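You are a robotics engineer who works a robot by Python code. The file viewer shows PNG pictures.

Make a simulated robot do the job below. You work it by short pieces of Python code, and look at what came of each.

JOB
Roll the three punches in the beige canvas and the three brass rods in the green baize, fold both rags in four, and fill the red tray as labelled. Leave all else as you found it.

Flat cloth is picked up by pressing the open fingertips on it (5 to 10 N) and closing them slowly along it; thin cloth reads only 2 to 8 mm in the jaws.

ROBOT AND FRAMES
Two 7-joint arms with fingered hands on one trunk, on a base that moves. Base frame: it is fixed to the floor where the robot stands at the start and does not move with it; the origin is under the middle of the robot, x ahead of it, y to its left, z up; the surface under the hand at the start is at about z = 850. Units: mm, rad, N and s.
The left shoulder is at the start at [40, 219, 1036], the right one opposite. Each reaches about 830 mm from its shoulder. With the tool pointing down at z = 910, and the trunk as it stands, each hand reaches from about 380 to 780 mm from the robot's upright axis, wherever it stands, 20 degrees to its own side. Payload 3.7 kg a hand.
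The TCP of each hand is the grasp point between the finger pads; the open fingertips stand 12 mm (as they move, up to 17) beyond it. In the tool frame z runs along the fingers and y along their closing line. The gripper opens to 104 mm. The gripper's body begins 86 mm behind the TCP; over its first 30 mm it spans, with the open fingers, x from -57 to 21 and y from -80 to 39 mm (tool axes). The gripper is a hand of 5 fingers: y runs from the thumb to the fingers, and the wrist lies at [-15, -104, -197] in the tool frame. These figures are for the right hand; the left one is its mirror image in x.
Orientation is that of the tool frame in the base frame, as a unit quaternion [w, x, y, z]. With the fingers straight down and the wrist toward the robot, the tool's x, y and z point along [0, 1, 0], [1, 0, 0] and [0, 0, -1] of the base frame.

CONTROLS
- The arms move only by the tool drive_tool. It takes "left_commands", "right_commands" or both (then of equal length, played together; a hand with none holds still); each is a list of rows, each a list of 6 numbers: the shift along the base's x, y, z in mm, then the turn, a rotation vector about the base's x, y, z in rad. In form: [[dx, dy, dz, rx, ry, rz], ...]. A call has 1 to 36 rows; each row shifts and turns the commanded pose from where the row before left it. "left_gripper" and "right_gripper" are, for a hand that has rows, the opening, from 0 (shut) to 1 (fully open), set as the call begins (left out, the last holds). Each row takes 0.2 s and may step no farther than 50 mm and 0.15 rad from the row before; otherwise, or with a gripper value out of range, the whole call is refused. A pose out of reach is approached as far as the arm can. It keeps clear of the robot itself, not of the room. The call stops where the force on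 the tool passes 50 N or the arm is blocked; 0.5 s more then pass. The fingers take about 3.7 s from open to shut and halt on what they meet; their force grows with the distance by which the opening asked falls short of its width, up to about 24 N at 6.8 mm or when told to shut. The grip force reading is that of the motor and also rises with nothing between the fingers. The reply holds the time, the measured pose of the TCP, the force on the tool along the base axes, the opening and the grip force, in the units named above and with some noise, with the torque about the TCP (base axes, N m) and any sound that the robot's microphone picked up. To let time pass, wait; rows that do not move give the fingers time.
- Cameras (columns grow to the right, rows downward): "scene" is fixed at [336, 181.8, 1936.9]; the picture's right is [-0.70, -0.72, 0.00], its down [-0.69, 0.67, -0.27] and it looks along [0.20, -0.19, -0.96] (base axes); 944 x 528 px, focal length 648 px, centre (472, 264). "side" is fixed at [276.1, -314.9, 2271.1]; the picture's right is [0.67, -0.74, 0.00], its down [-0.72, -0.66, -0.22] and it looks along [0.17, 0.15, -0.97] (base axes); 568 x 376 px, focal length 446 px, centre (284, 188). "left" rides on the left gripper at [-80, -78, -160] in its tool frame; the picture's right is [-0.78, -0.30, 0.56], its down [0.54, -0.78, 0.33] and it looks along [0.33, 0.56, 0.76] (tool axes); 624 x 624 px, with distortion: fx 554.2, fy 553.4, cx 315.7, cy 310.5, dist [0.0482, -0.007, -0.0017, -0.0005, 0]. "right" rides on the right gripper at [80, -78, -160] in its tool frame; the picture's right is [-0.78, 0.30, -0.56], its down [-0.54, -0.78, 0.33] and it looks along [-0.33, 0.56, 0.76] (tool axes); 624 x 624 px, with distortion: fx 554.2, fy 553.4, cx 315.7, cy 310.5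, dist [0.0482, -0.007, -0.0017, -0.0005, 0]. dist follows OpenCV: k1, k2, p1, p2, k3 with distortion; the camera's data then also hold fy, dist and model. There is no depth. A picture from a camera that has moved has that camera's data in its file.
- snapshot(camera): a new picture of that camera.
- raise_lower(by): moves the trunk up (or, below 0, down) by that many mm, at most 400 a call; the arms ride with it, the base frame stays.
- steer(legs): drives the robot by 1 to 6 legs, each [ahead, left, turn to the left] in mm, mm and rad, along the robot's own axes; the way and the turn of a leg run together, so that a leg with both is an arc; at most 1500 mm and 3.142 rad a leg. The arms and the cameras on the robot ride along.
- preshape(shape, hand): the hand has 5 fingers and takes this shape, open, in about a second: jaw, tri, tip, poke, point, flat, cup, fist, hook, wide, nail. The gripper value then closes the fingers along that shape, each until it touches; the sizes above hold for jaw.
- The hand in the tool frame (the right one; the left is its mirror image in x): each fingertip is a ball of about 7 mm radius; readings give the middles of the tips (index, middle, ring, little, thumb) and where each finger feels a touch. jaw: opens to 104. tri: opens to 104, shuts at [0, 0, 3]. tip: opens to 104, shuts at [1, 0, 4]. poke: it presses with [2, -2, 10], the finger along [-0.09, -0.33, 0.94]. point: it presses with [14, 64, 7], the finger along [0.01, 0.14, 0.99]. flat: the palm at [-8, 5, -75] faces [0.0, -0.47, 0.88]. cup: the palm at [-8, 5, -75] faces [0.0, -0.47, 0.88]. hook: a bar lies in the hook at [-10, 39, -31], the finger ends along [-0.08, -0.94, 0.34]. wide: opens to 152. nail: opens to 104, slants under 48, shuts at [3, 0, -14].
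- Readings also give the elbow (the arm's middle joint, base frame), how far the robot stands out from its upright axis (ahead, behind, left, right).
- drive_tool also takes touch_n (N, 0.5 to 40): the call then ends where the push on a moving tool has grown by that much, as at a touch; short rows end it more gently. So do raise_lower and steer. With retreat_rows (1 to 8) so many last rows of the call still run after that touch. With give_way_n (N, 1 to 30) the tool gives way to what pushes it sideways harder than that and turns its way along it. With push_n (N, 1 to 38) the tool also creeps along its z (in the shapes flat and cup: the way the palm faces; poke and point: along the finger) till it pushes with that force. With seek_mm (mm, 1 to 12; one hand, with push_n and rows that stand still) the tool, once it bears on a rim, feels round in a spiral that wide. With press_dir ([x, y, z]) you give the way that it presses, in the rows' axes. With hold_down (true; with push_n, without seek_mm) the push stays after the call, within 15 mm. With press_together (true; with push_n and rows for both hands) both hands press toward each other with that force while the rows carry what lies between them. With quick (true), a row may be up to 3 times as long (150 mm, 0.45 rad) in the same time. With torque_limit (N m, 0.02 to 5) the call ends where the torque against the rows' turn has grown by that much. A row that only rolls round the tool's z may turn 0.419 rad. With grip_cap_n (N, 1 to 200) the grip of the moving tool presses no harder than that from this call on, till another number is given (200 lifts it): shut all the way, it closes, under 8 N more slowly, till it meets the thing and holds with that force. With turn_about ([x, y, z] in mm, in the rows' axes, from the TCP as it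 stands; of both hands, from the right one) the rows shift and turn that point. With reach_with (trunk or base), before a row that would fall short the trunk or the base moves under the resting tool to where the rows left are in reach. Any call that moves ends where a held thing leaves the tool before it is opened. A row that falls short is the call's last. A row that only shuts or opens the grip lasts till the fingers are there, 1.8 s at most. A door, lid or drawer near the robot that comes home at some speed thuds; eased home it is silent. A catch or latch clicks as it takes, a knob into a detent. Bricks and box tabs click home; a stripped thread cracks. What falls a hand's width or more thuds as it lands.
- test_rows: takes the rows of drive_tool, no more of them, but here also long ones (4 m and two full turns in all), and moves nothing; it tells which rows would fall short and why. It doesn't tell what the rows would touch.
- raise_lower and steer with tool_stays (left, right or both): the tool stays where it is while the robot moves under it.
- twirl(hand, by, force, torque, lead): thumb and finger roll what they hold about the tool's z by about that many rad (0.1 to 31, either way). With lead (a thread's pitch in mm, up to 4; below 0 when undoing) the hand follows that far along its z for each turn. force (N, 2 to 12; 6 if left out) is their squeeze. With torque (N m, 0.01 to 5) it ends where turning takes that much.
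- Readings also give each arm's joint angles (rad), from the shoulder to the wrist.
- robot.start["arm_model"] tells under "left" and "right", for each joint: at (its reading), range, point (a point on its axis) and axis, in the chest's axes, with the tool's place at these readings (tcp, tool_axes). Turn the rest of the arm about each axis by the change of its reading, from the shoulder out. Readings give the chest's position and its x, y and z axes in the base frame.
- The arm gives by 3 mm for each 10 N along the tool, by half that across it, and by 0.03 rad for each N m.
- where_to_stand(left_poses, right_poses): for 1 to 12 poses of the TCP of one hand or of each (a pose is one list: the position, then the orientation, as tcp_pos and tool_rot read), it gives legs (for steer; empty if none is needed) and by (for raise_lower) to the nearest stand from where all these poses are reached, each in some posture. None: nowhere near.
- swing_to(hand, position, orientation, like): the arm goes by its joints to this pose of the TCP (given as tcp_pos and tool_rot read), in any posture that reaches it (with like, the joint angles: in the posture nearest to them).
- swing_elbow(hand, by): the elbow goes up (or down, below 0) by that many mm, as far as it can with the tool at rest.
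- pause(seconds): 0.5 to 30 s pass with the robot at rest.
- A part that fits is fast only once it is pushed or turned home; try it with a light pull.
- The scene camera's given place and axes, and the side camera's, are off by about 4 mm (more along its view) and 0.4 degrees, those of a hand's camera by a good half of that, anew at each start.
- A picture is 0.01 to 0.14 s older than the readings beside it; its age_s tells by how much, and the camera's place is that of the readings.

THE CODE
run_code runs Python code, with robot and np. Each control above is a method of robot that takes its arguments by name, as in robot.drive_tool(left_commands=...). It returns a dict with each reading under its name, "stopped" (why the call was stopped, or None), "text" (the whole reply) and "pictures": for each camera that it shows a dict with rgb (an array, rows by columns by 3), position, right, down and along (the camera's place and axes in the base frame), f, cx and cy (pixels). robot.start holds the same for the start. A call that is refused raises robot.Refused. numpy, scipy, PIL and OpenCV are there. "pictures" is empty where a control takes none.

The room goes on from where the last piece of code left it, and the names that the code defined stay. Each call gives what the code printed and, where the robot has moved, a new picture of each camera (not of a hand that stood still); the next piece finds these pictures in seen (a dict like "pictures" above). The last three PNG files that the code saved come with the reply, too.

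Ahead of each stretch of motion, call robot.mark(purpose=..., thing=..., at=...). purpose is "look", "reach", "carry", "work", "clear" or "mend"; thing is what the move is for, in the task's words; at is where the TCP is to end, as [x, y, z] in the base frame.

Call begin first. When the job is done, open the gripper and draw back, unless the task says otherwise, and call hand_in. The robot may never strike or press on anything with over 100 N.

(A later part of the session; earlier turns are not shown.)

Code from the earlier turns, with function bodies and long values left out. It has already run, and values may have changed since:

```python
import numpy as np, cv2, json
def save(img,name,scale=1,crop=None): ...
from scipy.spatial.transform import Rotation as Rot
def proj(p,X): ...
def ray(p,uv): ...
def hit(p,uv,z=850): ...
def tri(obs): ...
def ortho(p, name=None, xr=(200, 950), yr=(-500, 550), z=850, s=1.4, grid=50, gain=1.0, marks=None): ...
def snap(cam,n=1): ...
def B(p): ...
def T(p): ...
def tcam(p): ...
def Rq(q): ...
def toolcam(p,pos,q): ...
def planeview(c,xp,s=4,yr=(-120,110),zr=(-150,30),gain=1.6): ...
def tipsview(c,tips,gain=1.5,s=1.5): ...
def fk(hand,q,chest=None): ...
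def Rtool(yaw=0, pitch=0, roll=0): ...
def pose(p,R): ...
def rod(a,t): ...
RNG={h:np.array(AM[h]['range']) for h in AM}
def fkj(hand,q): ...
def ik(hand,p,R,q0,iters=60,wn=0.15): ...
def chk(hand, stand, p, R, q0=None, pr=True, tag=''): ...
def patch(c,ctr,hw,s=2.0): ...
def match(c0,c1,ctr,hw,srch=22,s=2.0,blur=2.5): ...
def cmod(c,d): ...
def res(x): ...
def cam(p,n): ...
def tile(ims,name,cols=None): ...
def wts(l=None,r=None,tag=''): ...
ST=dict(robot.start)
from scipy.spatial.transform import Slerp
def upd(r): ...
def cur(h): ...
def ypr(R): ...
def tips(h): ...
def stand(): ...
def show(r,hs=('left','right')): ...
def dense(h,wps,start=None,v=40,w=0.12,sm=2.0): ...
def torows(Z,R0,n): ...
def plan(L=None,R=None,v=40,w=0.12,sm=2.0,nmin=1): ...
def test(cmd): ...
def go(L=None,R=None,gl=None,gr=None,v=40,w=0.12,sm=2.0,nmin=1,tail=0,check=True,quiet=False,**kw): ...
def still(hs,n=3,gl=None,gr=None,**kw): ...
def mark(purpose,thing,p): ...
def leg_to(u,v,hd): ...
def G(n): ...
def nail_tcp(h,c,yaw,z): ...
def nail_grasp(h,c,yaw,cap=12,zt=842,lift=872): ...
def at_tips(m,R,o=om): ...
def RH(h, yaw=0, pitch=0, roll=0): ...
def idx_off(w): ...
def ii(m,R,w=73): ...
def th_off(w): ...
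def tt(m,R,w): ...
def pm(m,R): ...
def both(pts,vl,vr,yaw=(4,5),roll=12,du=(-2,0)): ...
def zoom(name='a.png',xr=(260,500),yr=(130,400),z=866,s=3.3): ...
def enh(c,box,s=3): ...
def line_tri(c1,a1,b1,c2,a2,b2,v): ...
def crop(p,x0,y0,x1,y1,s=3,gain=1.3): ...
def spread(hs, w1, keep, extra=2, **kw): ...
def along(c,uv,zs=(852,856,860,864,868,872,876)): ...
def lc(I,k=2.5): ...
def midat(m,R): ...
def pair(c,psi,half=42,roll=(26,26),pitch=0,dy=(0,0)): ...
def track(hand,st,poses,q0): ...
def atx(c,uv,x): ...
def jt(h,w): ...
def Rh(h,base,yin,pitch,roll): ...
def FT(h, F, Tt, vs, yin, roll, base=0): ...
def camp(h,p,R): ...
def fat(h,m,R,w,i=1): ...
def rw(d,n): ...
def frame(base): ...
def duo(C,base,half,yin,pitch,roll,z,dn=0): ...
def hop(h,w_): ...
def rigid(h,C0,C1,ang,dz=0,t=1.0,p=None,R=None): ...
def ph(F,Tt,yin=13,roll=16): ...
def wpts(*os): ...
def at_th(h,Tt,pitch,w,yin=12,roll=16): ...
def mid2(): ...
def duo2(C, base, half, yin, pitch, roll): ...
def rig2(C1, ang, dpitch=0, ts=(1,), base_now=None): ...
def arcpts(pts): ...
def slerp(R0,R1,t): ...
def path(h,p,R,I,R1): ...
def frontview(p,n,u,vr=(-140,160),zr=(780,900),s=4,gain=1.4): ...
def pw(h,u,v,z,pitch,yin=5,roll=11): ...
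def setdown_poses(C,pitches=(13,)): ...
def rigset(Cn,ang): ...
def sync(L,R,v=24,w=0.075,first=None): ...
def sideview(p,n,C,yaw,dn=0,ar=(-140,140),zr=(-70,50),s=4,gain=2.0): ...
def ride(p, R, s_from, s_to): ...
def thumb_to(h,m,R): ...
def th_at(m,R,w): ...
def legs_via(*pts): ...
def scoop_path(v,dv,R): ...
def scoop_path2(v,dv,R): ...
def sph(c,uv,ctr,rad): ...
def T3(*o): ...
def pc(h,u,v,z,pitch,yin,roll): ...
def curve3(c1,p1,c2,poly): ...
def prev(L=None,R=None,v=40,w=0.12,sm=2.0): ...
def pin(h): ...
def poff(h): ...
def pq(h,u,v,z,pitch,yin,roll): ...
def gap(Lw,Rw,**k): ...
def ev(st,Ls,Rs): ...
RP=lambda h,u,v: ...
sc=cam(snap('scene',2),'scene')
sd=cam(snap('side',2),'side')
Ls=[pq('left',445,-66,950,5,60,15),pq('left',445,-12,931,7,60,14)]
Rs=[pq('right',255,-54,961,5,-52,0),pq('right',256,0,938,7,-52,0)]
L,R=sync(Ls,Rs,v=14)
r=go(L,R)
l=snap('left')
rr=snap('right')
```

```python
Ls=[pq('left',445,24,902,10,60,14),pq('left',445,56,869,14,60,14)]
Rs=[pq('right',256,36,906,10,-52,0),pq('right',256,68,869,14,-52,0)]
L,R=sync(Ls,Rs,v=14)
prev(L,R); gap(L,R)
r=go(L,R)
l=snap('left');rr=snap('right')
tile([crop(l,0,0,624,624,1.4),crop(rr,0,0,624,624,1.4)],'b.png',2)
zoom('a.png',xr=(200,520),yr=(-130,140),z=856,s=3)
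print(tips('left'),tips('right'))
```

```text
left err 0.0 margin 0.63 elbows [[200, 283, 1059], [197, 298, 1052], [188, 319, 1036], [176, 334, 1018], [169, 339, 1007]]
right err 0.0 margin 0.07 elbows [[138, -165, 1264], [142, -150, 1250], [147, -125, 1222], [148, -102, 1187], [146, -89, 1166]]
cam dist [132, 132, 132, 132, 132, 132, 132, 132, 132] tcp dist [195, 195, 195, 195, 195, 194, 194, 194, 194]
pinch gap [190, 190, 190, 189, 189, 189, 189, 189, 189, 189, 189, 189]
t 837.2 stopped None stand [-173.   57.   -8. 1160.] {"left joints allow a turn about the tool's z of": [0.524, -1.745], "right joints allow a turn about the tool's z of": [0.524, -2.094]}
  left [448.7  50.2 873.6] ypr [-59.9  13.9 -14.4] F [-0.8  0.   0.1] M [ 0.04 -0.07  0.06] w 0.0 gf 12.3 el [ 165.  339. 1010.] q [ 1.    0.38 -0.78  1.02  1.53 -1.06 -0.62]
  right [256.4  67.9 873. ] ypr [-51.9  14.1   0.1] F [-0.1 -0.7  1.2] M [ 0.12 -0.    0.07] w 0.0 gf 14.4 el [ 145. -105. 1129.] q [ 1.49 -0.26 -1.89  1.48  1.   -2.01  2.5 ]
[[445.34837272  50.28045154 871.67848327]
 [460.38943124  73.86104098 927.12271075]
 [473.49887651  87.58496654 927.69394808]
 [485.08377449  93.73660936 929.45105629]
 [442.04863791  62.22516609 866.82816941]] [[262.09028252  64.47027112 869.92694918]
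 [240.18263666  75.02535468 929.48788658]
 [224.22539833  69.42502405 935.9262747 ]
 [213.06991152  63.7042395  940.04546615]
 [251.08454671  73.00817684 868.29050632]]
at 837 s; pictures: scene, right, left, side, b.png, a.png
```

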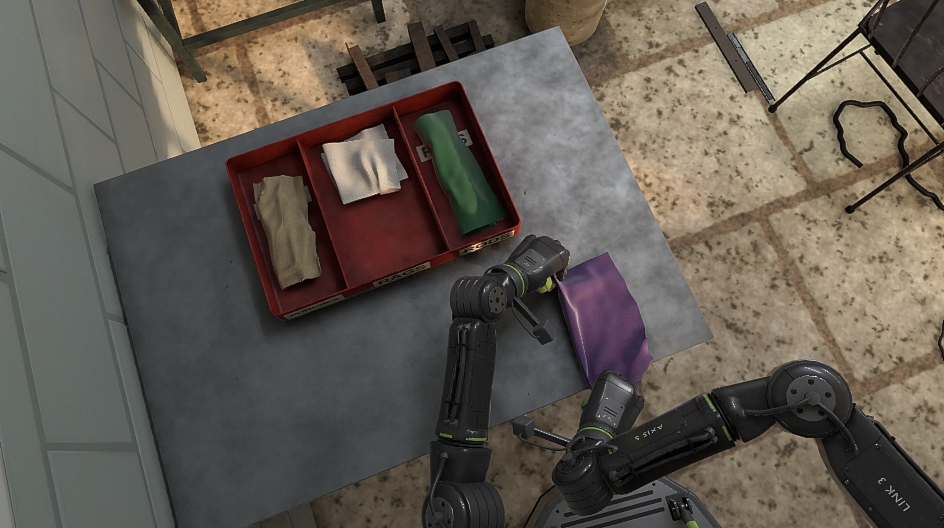

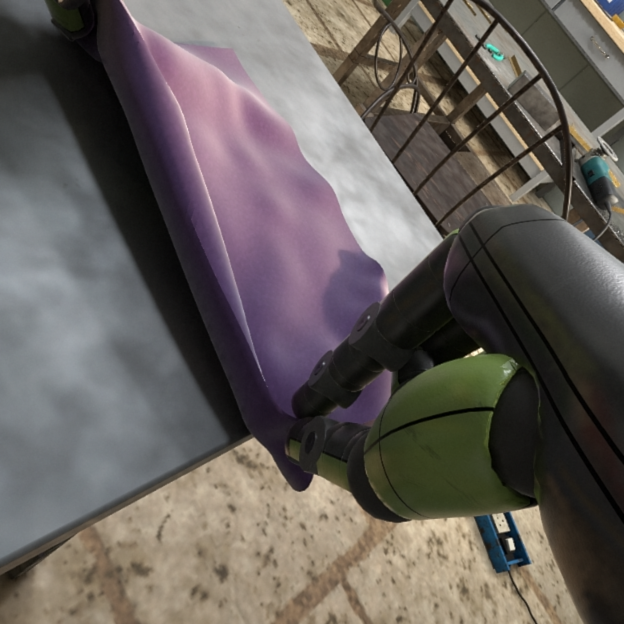

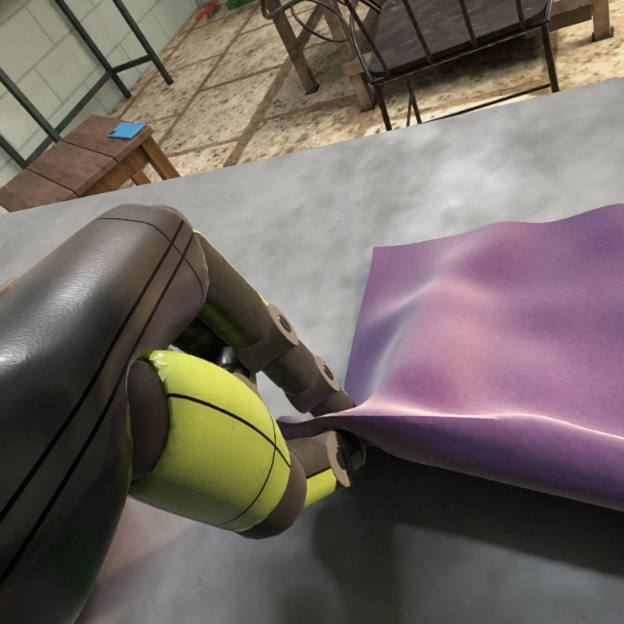

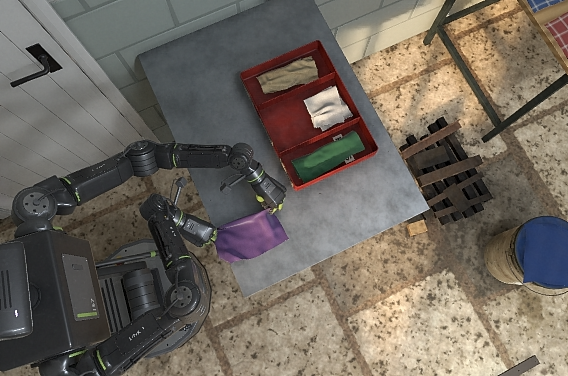

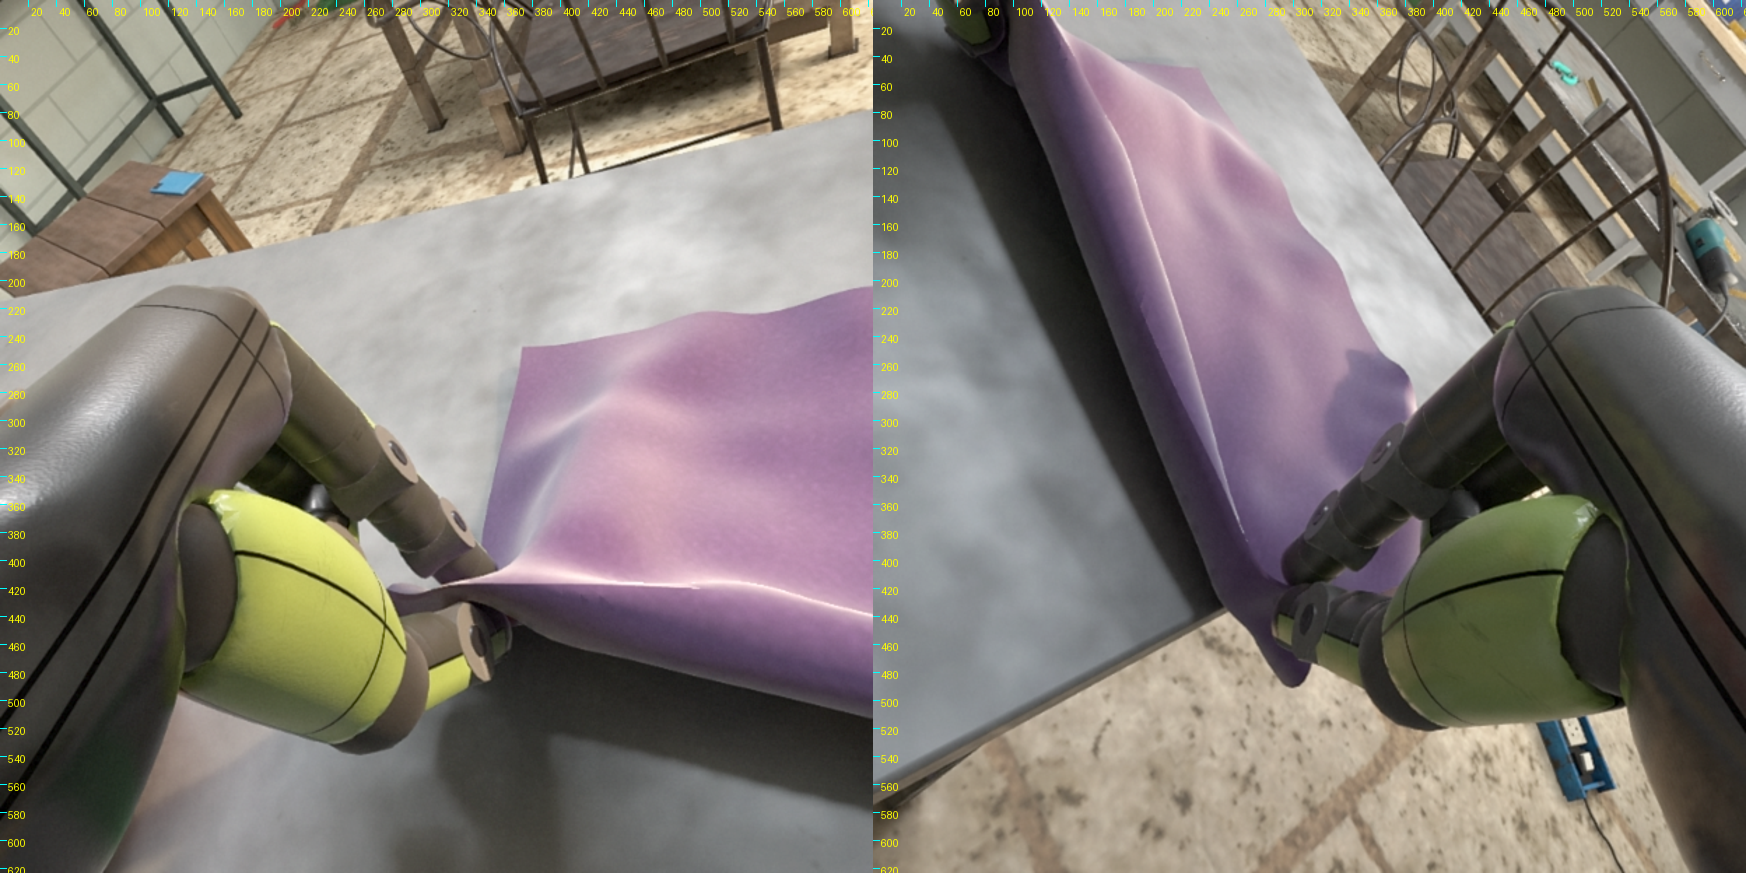

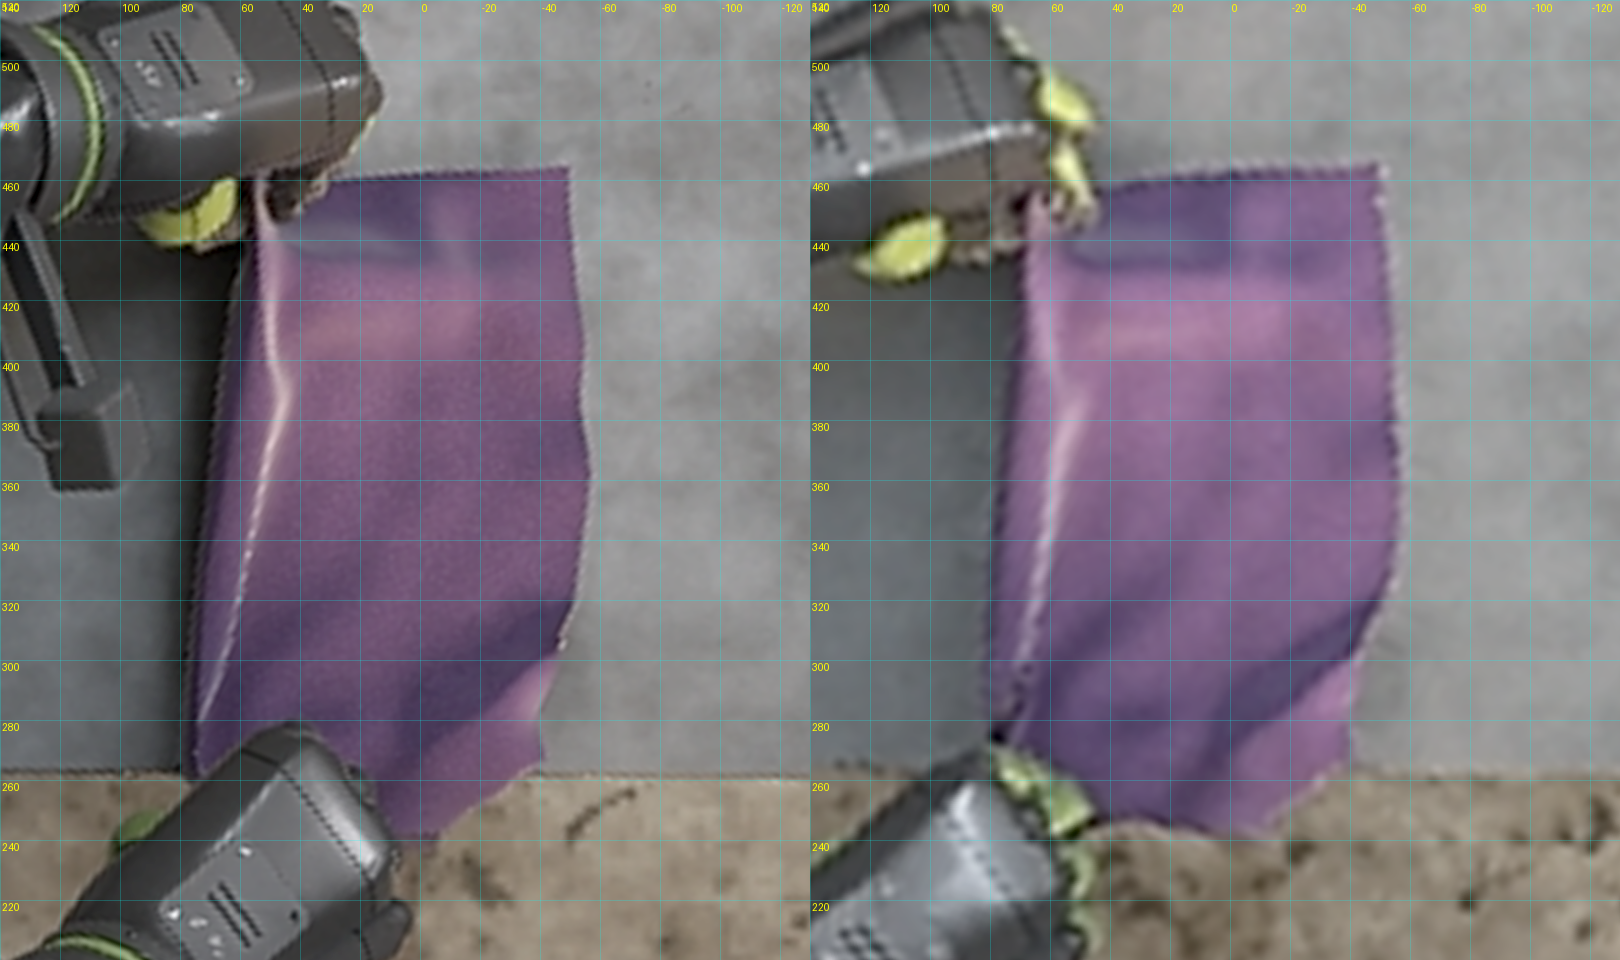

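```python
qL=np.array(ST['left_joint angles']); qR=np.array(ST['right_joint angles'])
print(RNG['left'].round(2).tolist()); print(RNG['right'].round(2).tolist())
def interp(a,b,n):
    S=Slerp([0,1],Rot.from_matrix([a[1],b[1]])); return [(a[0]+(b[0]-a[0])*t,S(t).as_matrix()) for t in np.linspace(0,1,n+1)[1:]]
GL=pc('left',251,62,851,45,22,10); GR=pc('right',251,-30,851,45,22,10)
L0=pc('left',430,90,930,14,60,14); R0_=pc('right',235,80,920,14,-45,0)
L1=pc('left',230,75,900,45,22,10); R1=pc('right',230,-40,900,45,22,10)
Ls=interp(cur('left'),L0,1)+interp(L0,L1,5)+[GL]; Rs=interp(cur('right'),R0_,1)+interp(R0_,R1,5)+[GR]
for st in [stand(),(-173,57,-8,1080),(-220,30,0,1100),(-260,20,0,1100),(-260,20,0,1050),(-300,20,0,1050)]:
    ev(tuple(np.round(st)),Ls,Rs)
```

```text
[[-1.15, 2.97], [-0.4, 2.57], [-2.57, 2.57], [0.03, 2.51], [-2.86, 2.86], [-2.01, 2.01], [-3.0, 3.0]]
[[-1.15, 2.97], [-0.4, 2.57], [-2.57, 2.57], [0.03, 2.51], [-2.86, 2.86], [-2.01, 2.01], [-3.0, 3.0]]
(np.float64(-173.0), np.float64(57.0), np.float64(-8.0), np.float64(1160.0)) left err [0. 0. 0. 0. 0. 0. 0.] mg [0.86 0.88 0.58 0.35 0.19 0.11 0.31] el [-141.  380.  866.]
(np.float64(-173.0), np.float64(57.0), np.float64(-8.0), np.float64(1160.0)) right err [0. 0. 0. 0. 0. 0. 0.] mg [0.06 0.17 0.1  0.2  0.16 0.23 0.42] el [ -67. -406.  975.]
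  cams [136, 114, 96, 94, 115, 154, 131] Lcam-Rtcp [-183, 113, 66]
(np.int64(-173), np.int64(57), np.int64(-8), np.int64(1080)) left err [ 0.  0.  0.  0.  0. 49.  0.] mg [0.76 0.83 0.51 0.25 0.05 0.02 0.09] el [-48. 434. 815.]
(np.int64(-173), np.int64(57), np.int64(-8), np.int64(1080)) right err [0. 0. 0. 0. 4. 0. 0.] mg [0.08 0.22 0.23 0.09 0.02 0.06 0.22] el [ -37. -425.  947.]
  cams [136, 114, 96, 94, 115, 154, 131] Lcam-Rtcp [-183, 113, 66]
(np.int64(-220), np.int64(30), np.int64(0), np.int64(1100)) left err [0. 0. 0. 0. 0. 0. 0.] mg [0.62 0.86 0.86 0.56 0.33 0.16 0.34] el [-119.  385.  820.]
(np.int64(-220), np.int64(30), np.int64(0), np.int64(1100)) right err [0. 0. 0. 0. 0. 0. 0.] mg [0.14 0.28 0.22 0.21 0.12 0.15 0.32] el [ -24. -428.  959.]
  cams [136, 114, 96, 94, 115, 154, 131] Lcam-Rtcp [-183, 113, 66]
(np.int64(-260), np.int64(20), np.int64(0), np.int64(1100)) left err [ 18. 754. 761. 773. 782. 780. 820.] mg [0.02 0.02 0.02 0.02 0.02 0.02 0.02] el [-179.  110. 1388.]
(np.int64(-260), np.int64(20), np.int64(0), np.int64(1100)) right err [0. 0. 0. 0. 0. 0. 0.] mg [0.13 0.29 0.27 0.34 0.25 0.28 0.45] el [ -43. -421.  955.]
  cams [136, 114, 96, 94, 115, 154, 131] Lcam-Rtcp [-183, 113, 66]
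(np.int64(-260), np.int64(20), np.int64(0), np.int64(1050)) left err [ 19. 727. 739. 748. 741. 707. 724.] mg [0.02 0.02 0.02 0.02 0.02 0.02 0.02] el [-179.  110. 1339.]
(np.int64(-260), np.int64(20), np.int64(0), np.int64(1050)) right err [0. 0. 0. 0. 0. 0. 0.] mg [0.13 0.31 0.33 0.31 0.2  0.21 0.36] el [ -29. -429.  939.]
  cams [136, 114, 96, 94, 115, 154, 131] Lcam-Rtcp [-183, 113, 66]
(np.int64(-300), np.int64(20), np.int64(0), np.int64(1050)) left err [ 56. 733. 745. 760. 760. 728. 741.] mg [0.02 0.02 0.02 0.02 0.02 0.02 0.02] el [-219.  110. 1339.]
(np.int64(-300), np.int64(20), np.int64(0), np.int64(1050)) right err [0. 0. 0. 0. 0. 0. 0.] mg [0.13 0.33 0.37 0.44 0.34 0.36 0.5 ] el [ -56. -417.  938.]
  cams [136, 114, 96, 94, 115, 154, 131] Lcam-Rtcp [-183, 113, 66]
at 837 s; pictures: none, as the robot has not moved
```

```python
mark('clear','purple rag',(430,100,915))
pl,Rl=cur('left'); pr_,Rr=cur('right')
Ls=[(pl+[0,2,0],Rl,-3),(pl+[0,34,3],Rl,-3),(pl+[-10,52,45],Rl,-2.5)]
Rs=[(pr_+[0,1,0],Rr,-3),(pr_+[-6,18,10],Rr,-3),(pr_+[-22,10,50],RH('right',-42,18,0),-2.5)]
prev(Ls,Rs)
r=go(Ls,Rs,gl=24/104,gr=24/104)
l=snap('left');rr=snap('right')
tile([crop(l,0,0,624,624,1.4),crop(rr,0,0,624,624,1.4)],'b.png',2)
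zoom('a.png',xr=(200,520),yr=(-130,140),z=856,s=3)
```

```text
left err 0.0 margin 0.79 elbows [[168, 339, 1007], [168, 338, 1006], [165, 346, 1005], [161, 365, 1008], [159, 382, 1018]]
right err 0.0 margin 0.03 elbows [[146, -89, 1165], [146, -89, 1165], [144, -82, 1167], [141, -76, 1188], [137, -79, 1223]]
cam dist [132, 132, 132, 131, 130, 129, 137, 150, 156] tcp dist [193, 193, 193, 193, 195, 197, 200, 204, 205]
t 840.8 stopped None stand [-173.   57.   -8. 1158.] {"left joints allow a turn about the tool's z of": [0.698, -2.443], "right joints allow a turn about the tool's z of": [0.524, -2.094]}
  left [440.  101.9 918.6] ypr [-59.9  13.9 -14.4] F [-0.4  0.5  0.3] M [ 0.01 -0.06  0.05] w 24.1 gf 0.0 el [ 157.  382. 1022.] q [ 1.01  0.52 -0.74  1.17  1.58 -1.16 -0.56]
  right [234.1  77.9 923.1] ypr [-41.9  17.9  -0.2] F [-0.4 -0.4  0.9] M [0.09 0.02 0.06] w 26.2 gf 0.2 el [ 145. -100. 1182.] q [ 1.67 -0.28 -1.89  1.68  1.09 -2.01  2.51]
at 841 s; pictures: scene, right, left, side, b.png, a.png
```

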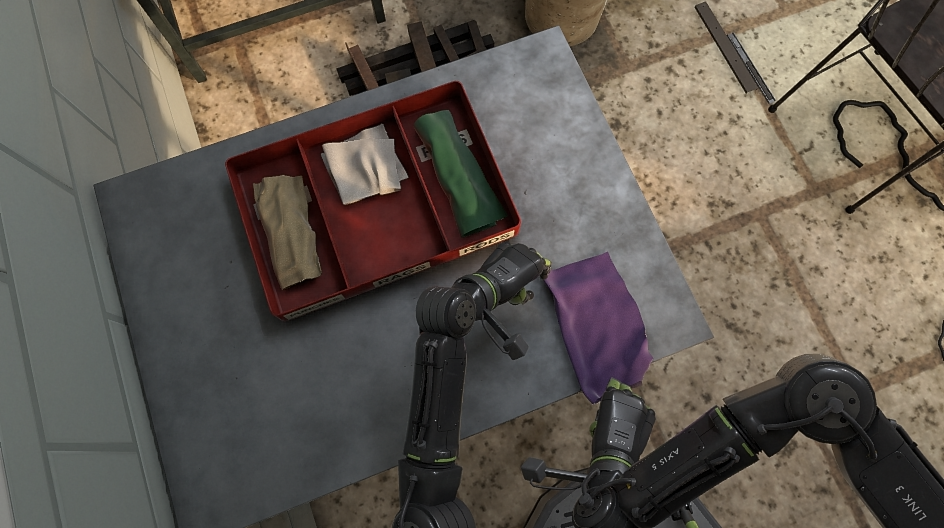

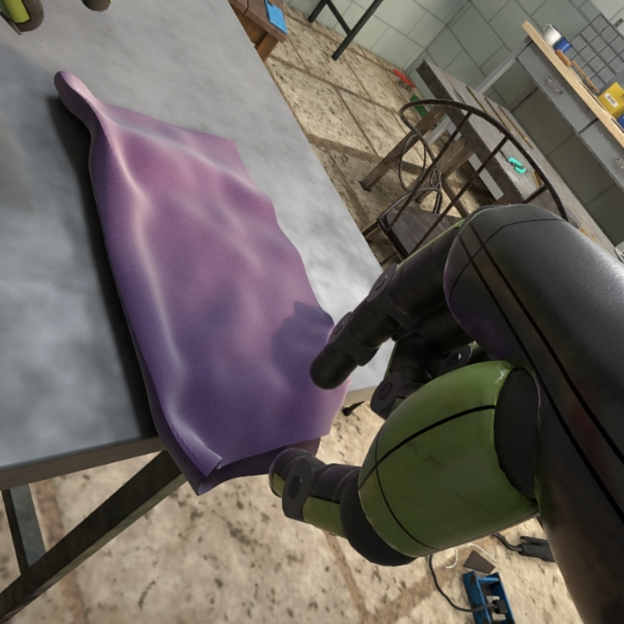

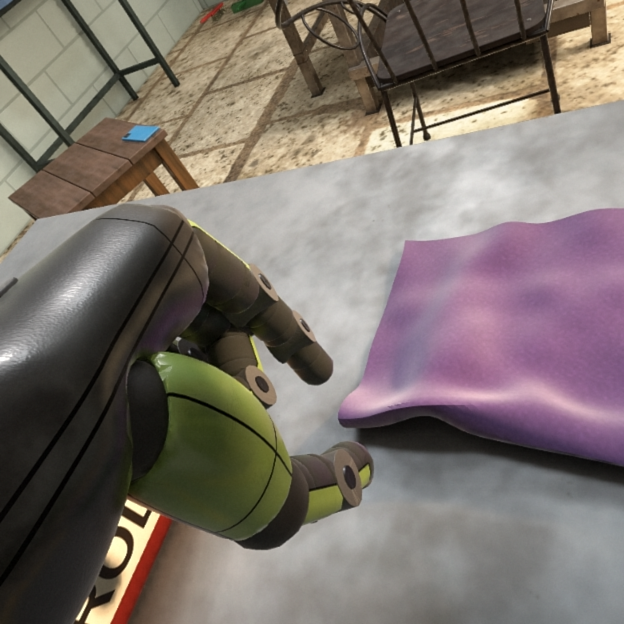

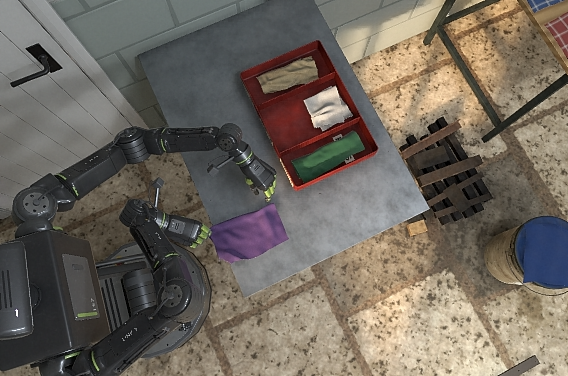

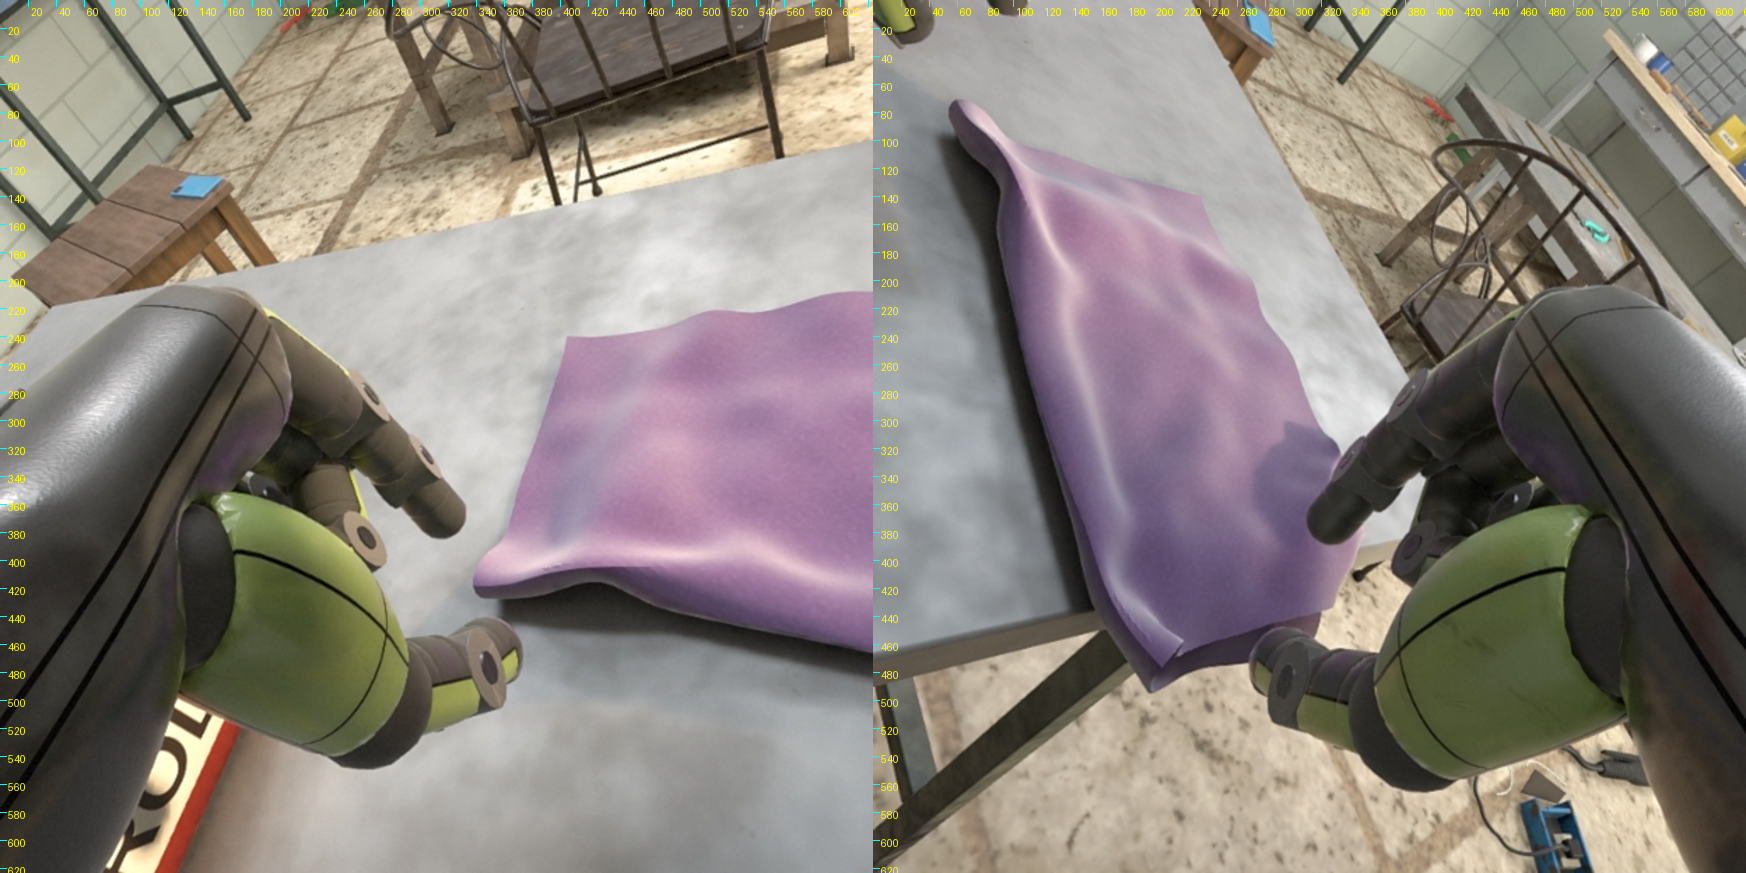

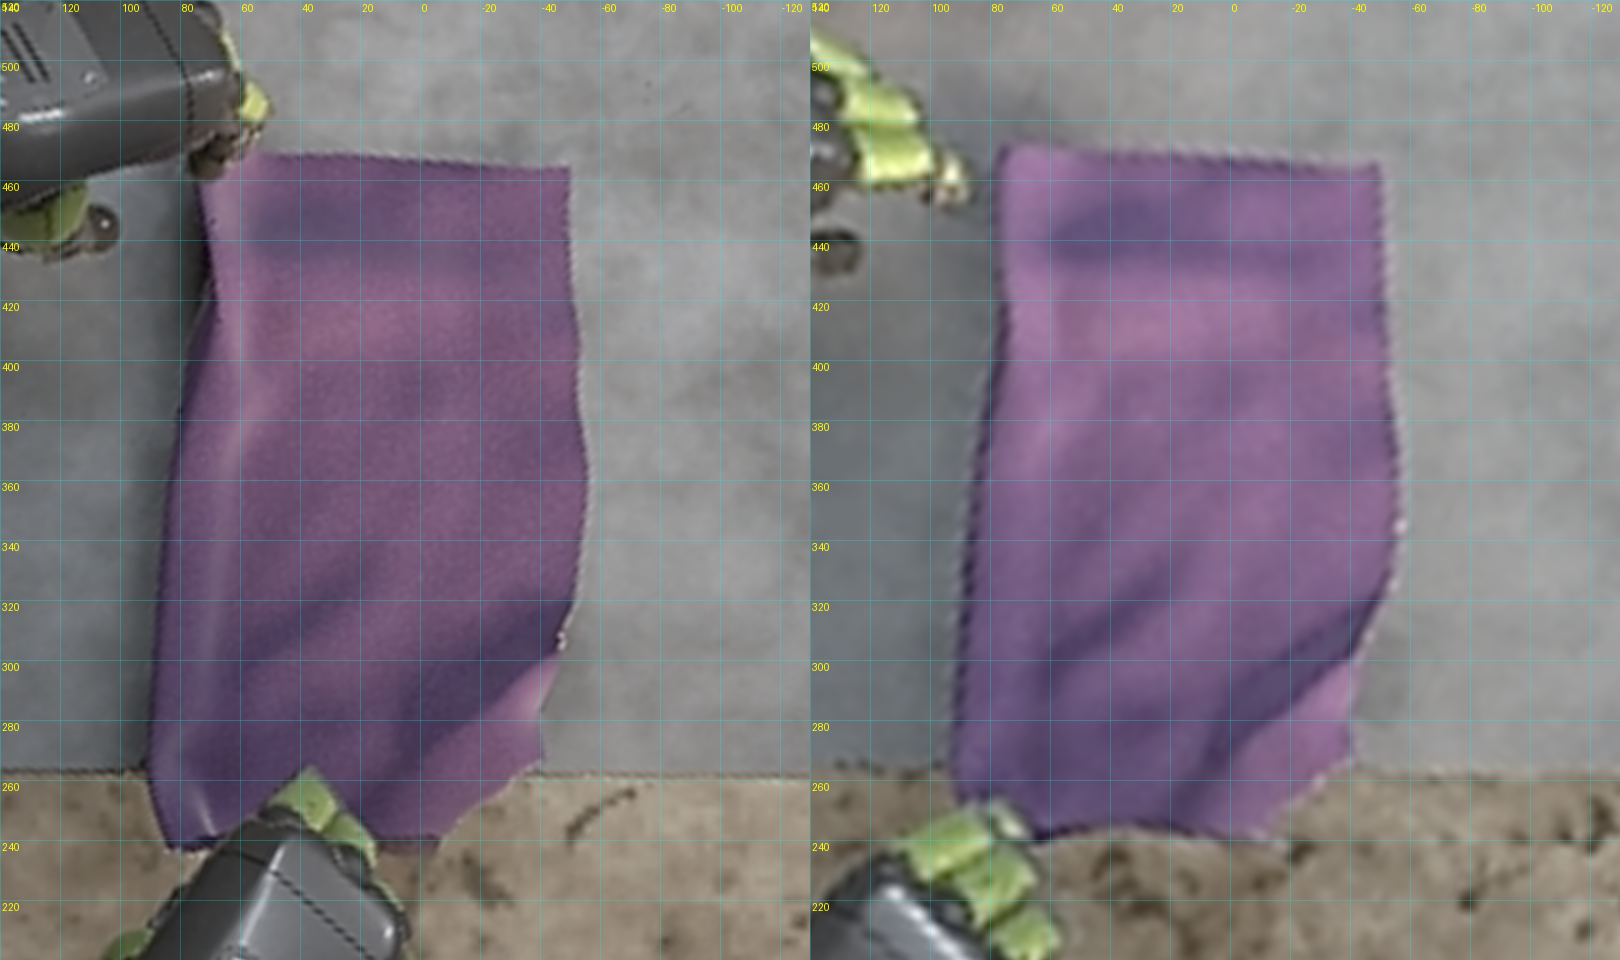

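```python
cR0=cam(rr,'right'); cL0=cam(l,'left')
mark('reach','purple rag',(215,25,880))
Ls=[pc('left',400,125,935,22,50,13),pc('left',290,115,925,36,32,11),pc('left',212,76,882,45,22,10)]
Rs=[pc('right',215,20,925,26,-18,3),pc('right',205,-28,905,38,8,8),pc('right',212,-30,882,45,22,10)]
L,R=sync(Ls,Rs,v=30,w=0.11)
prev(L,R)
r=go(L,R,gl=34/104,gr=34/104)
l=snap('left');rr=snap('right')
tile([crop(l,0,0,624,624,1.5),crop(rr,0,0,624,624,1.5)],'b.png',2)
zoom('a.png',xr=(200,520),yr=(-130,140),z=856,s=3)
```

```text
left err 0.0 margin 0.11 elbows [[161, 383, 1020], [126, 426, 1003], [58, 483, 987], [-49, 469, 919], [-179, 388, 875]]
right err 0.0 margin 0.04 elbows [[137, -79, 1223], [145, -127, 1229], [134, -267, 1106], [-31, -399, 988], [-84, -420, 985]]
cam dist [157, 160, 173, 189, 183, 181, 173, 151, 145] tcp dist [207, 205, 207, 208, 190, 175, 154, 119, 108]
t 844.8 stopped None stand [-173.   57.   -8. 1158.] {"left joints allow a turn about the tool's z of": [1.92, -0.349], "right joints allow a turn about the tool's z of": [1.745, -1.92]}
  left [209.8  77.1 885.8] ypr [-22.6  45.   -9.4] F [-0.6 -0.8 -1.5] M [-0.08 -0.23  0.22] w 32.5 gf 0.0 el [-187.  378.  871.] q [-0.38  0.34 -0.4   2.39 -0.2  -0.49  0.44]
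  right [210.7 -31.7 886.1] ypr [22.1 44.9 10.1] F [-0.9 -0.2  0.9] M [-0.08  0.06 -0.04] w 34.6 gf 0.0 el [  65. -384. 1131.] q [ 1.52  0.66 -2.48  2.29 -0.85 -1.22  2.31]
at 845 s; pictures: scene, right, left, side, b.png, a.png
```

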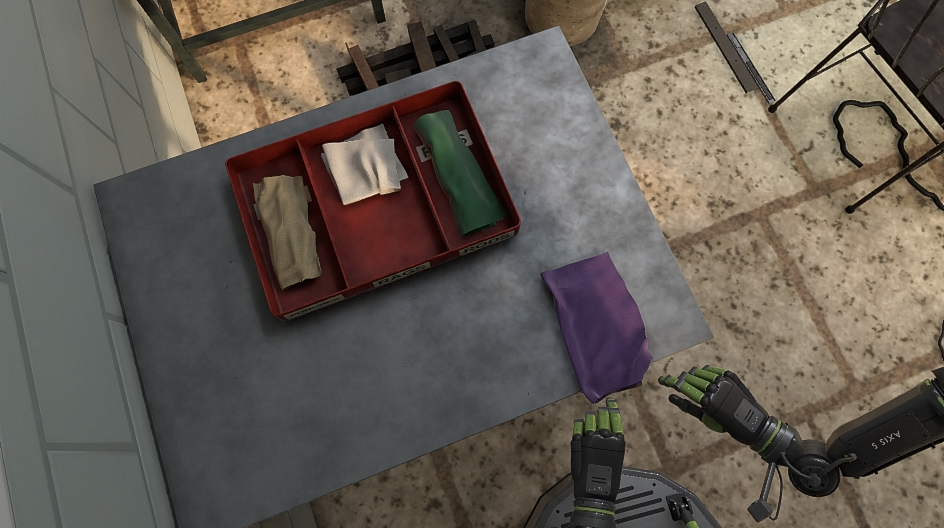

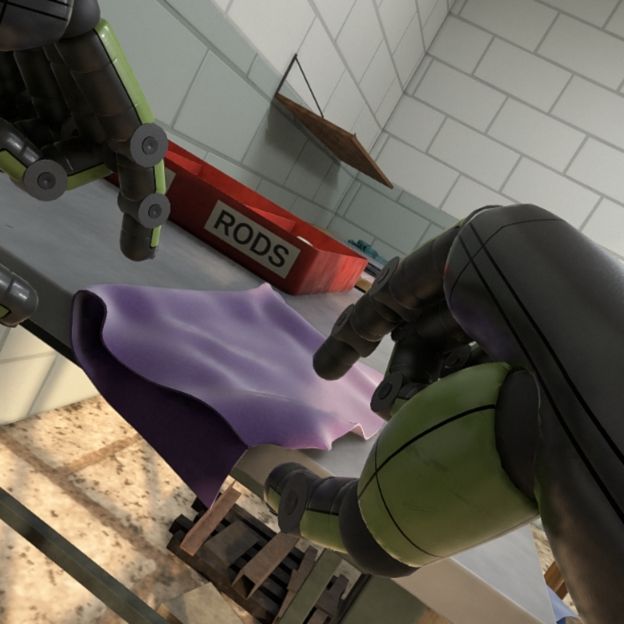

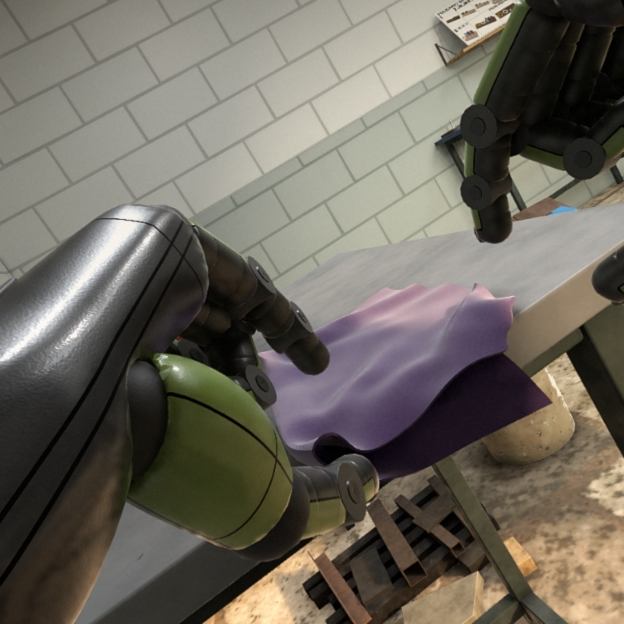

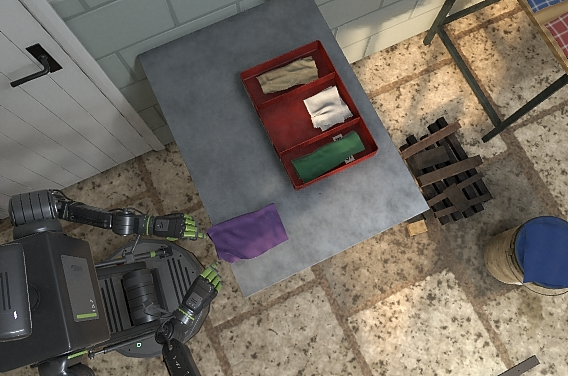

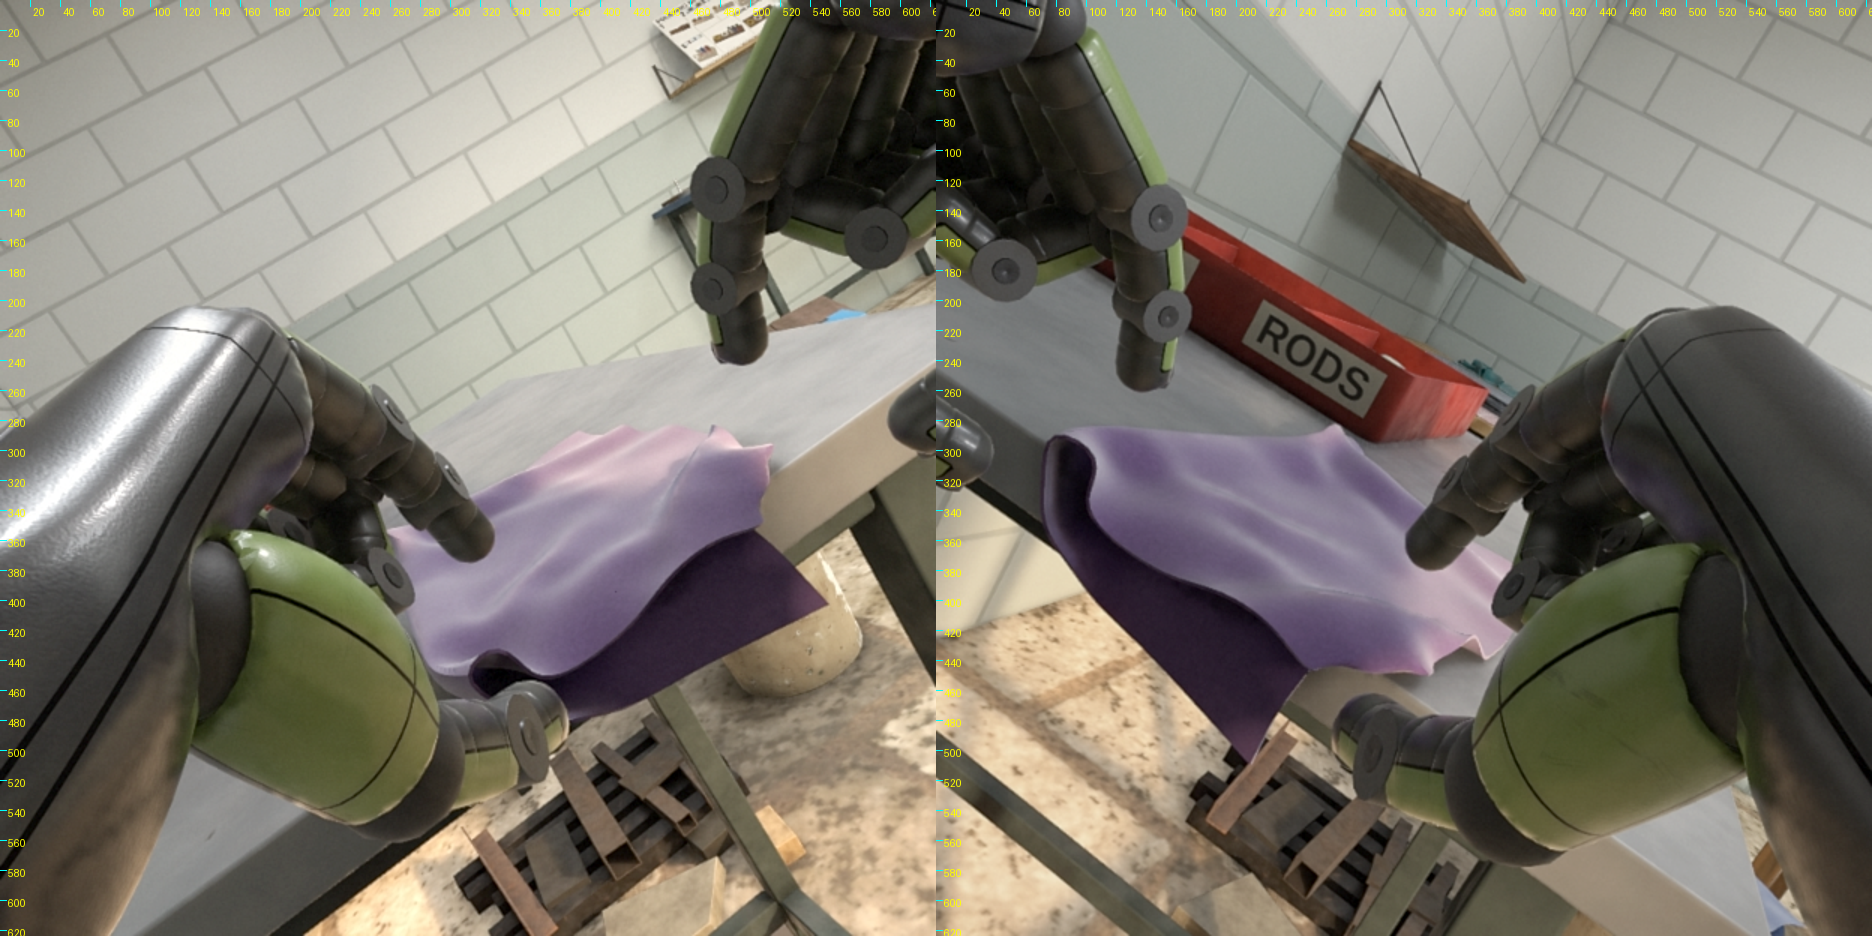

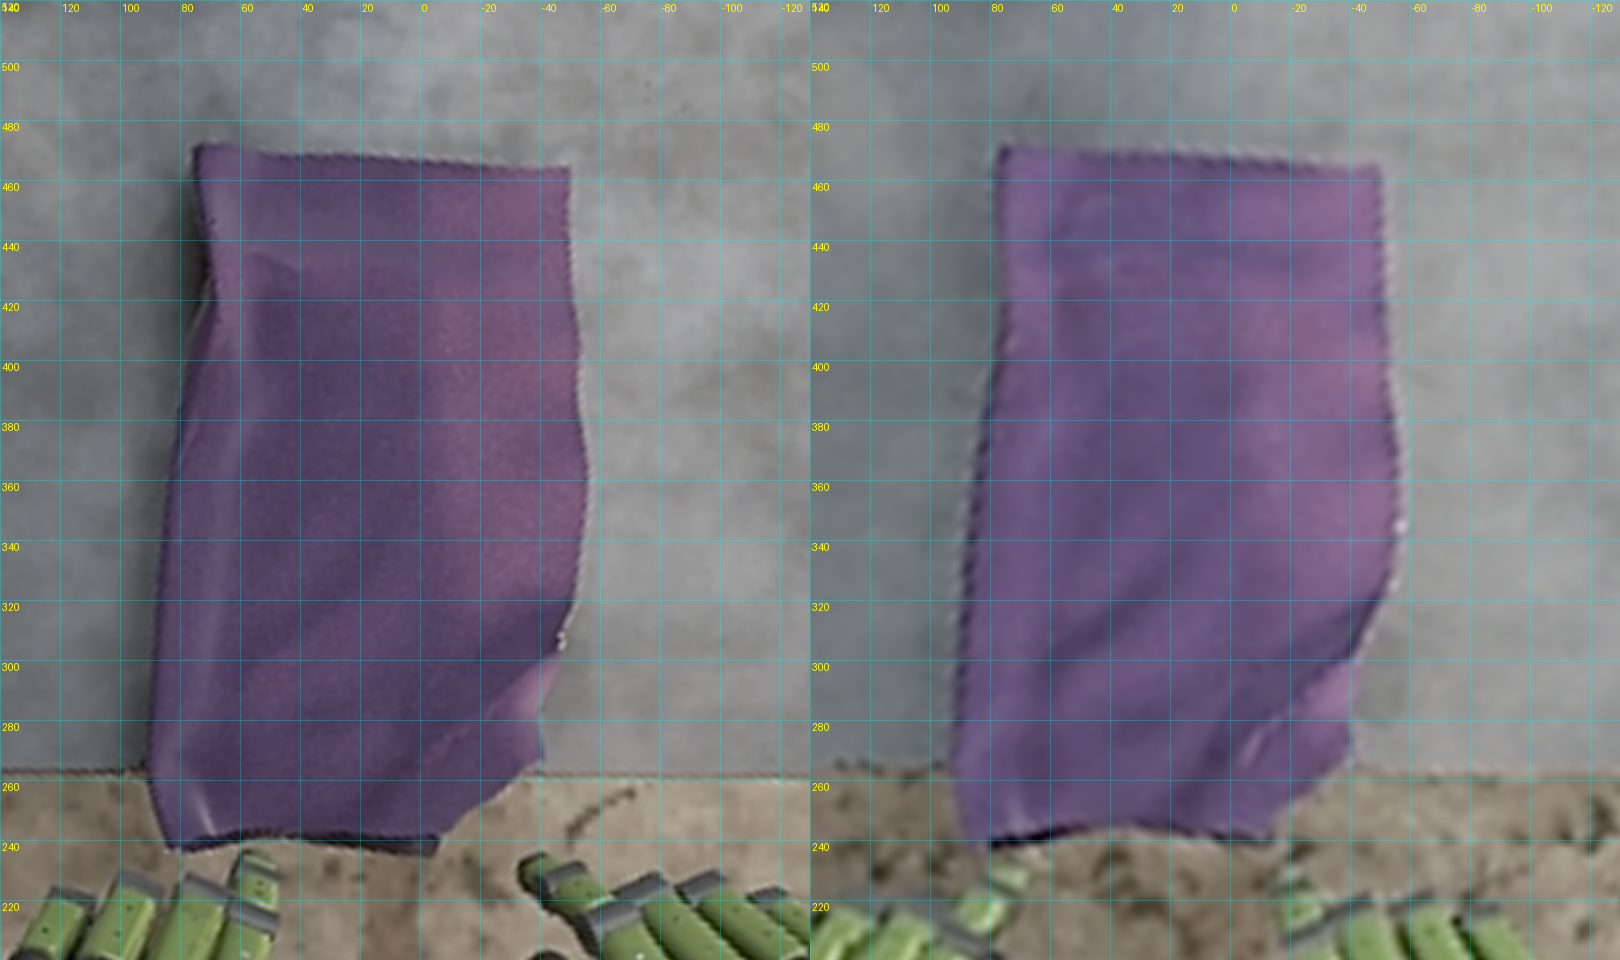

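```python
l=snap('left',3);rr=snap('right',3)
cL=cam(l,'left');cR=cam(rr,'right')
tile([crop(l,400,260,580,440,5,1.7),crop(rr,190,370,390,530,4.6,1.7)],'b.png',2)
for n,a,b in [('low corner',(551,403),(212,509)),('top near',(503,353),(247,446)),('kink',(514,297),(331,449)),('wave',(475,284),(361,424)),('loop top',(330,434),(85,291))]:
    print(n,T3((cL,a),(cR,b)))
print(tips('left')[[0,4]].round(),tips('right')[[0,4]].round())
```

```text
low corner (array([244., -15., 815.]), [array([1.1, 1.2]), array([ 0.9, -1.4])])
top near (array([256., -12., 843.]), [array([1.3, 1.5]), array([ 1.1, -1.7])])
kink (array([280., -44., 854.]), [array([0.3, 0.5]), array([ 0.3, -0.5])])
wave (array([322., -49., 858.]), [array([-0.1, -0. ]), array([-0.1,  0.1])])
loop top (array([234.,  78., 868.]), [array([0.4, 0.7]), array([ 0.5, -0.7])])
[[228.  69. 900.]
 [195.  83. 866.]] [[228. -24. 900.]
 [195. -37. 866.]]
at 845 s; pictures: b.png
```

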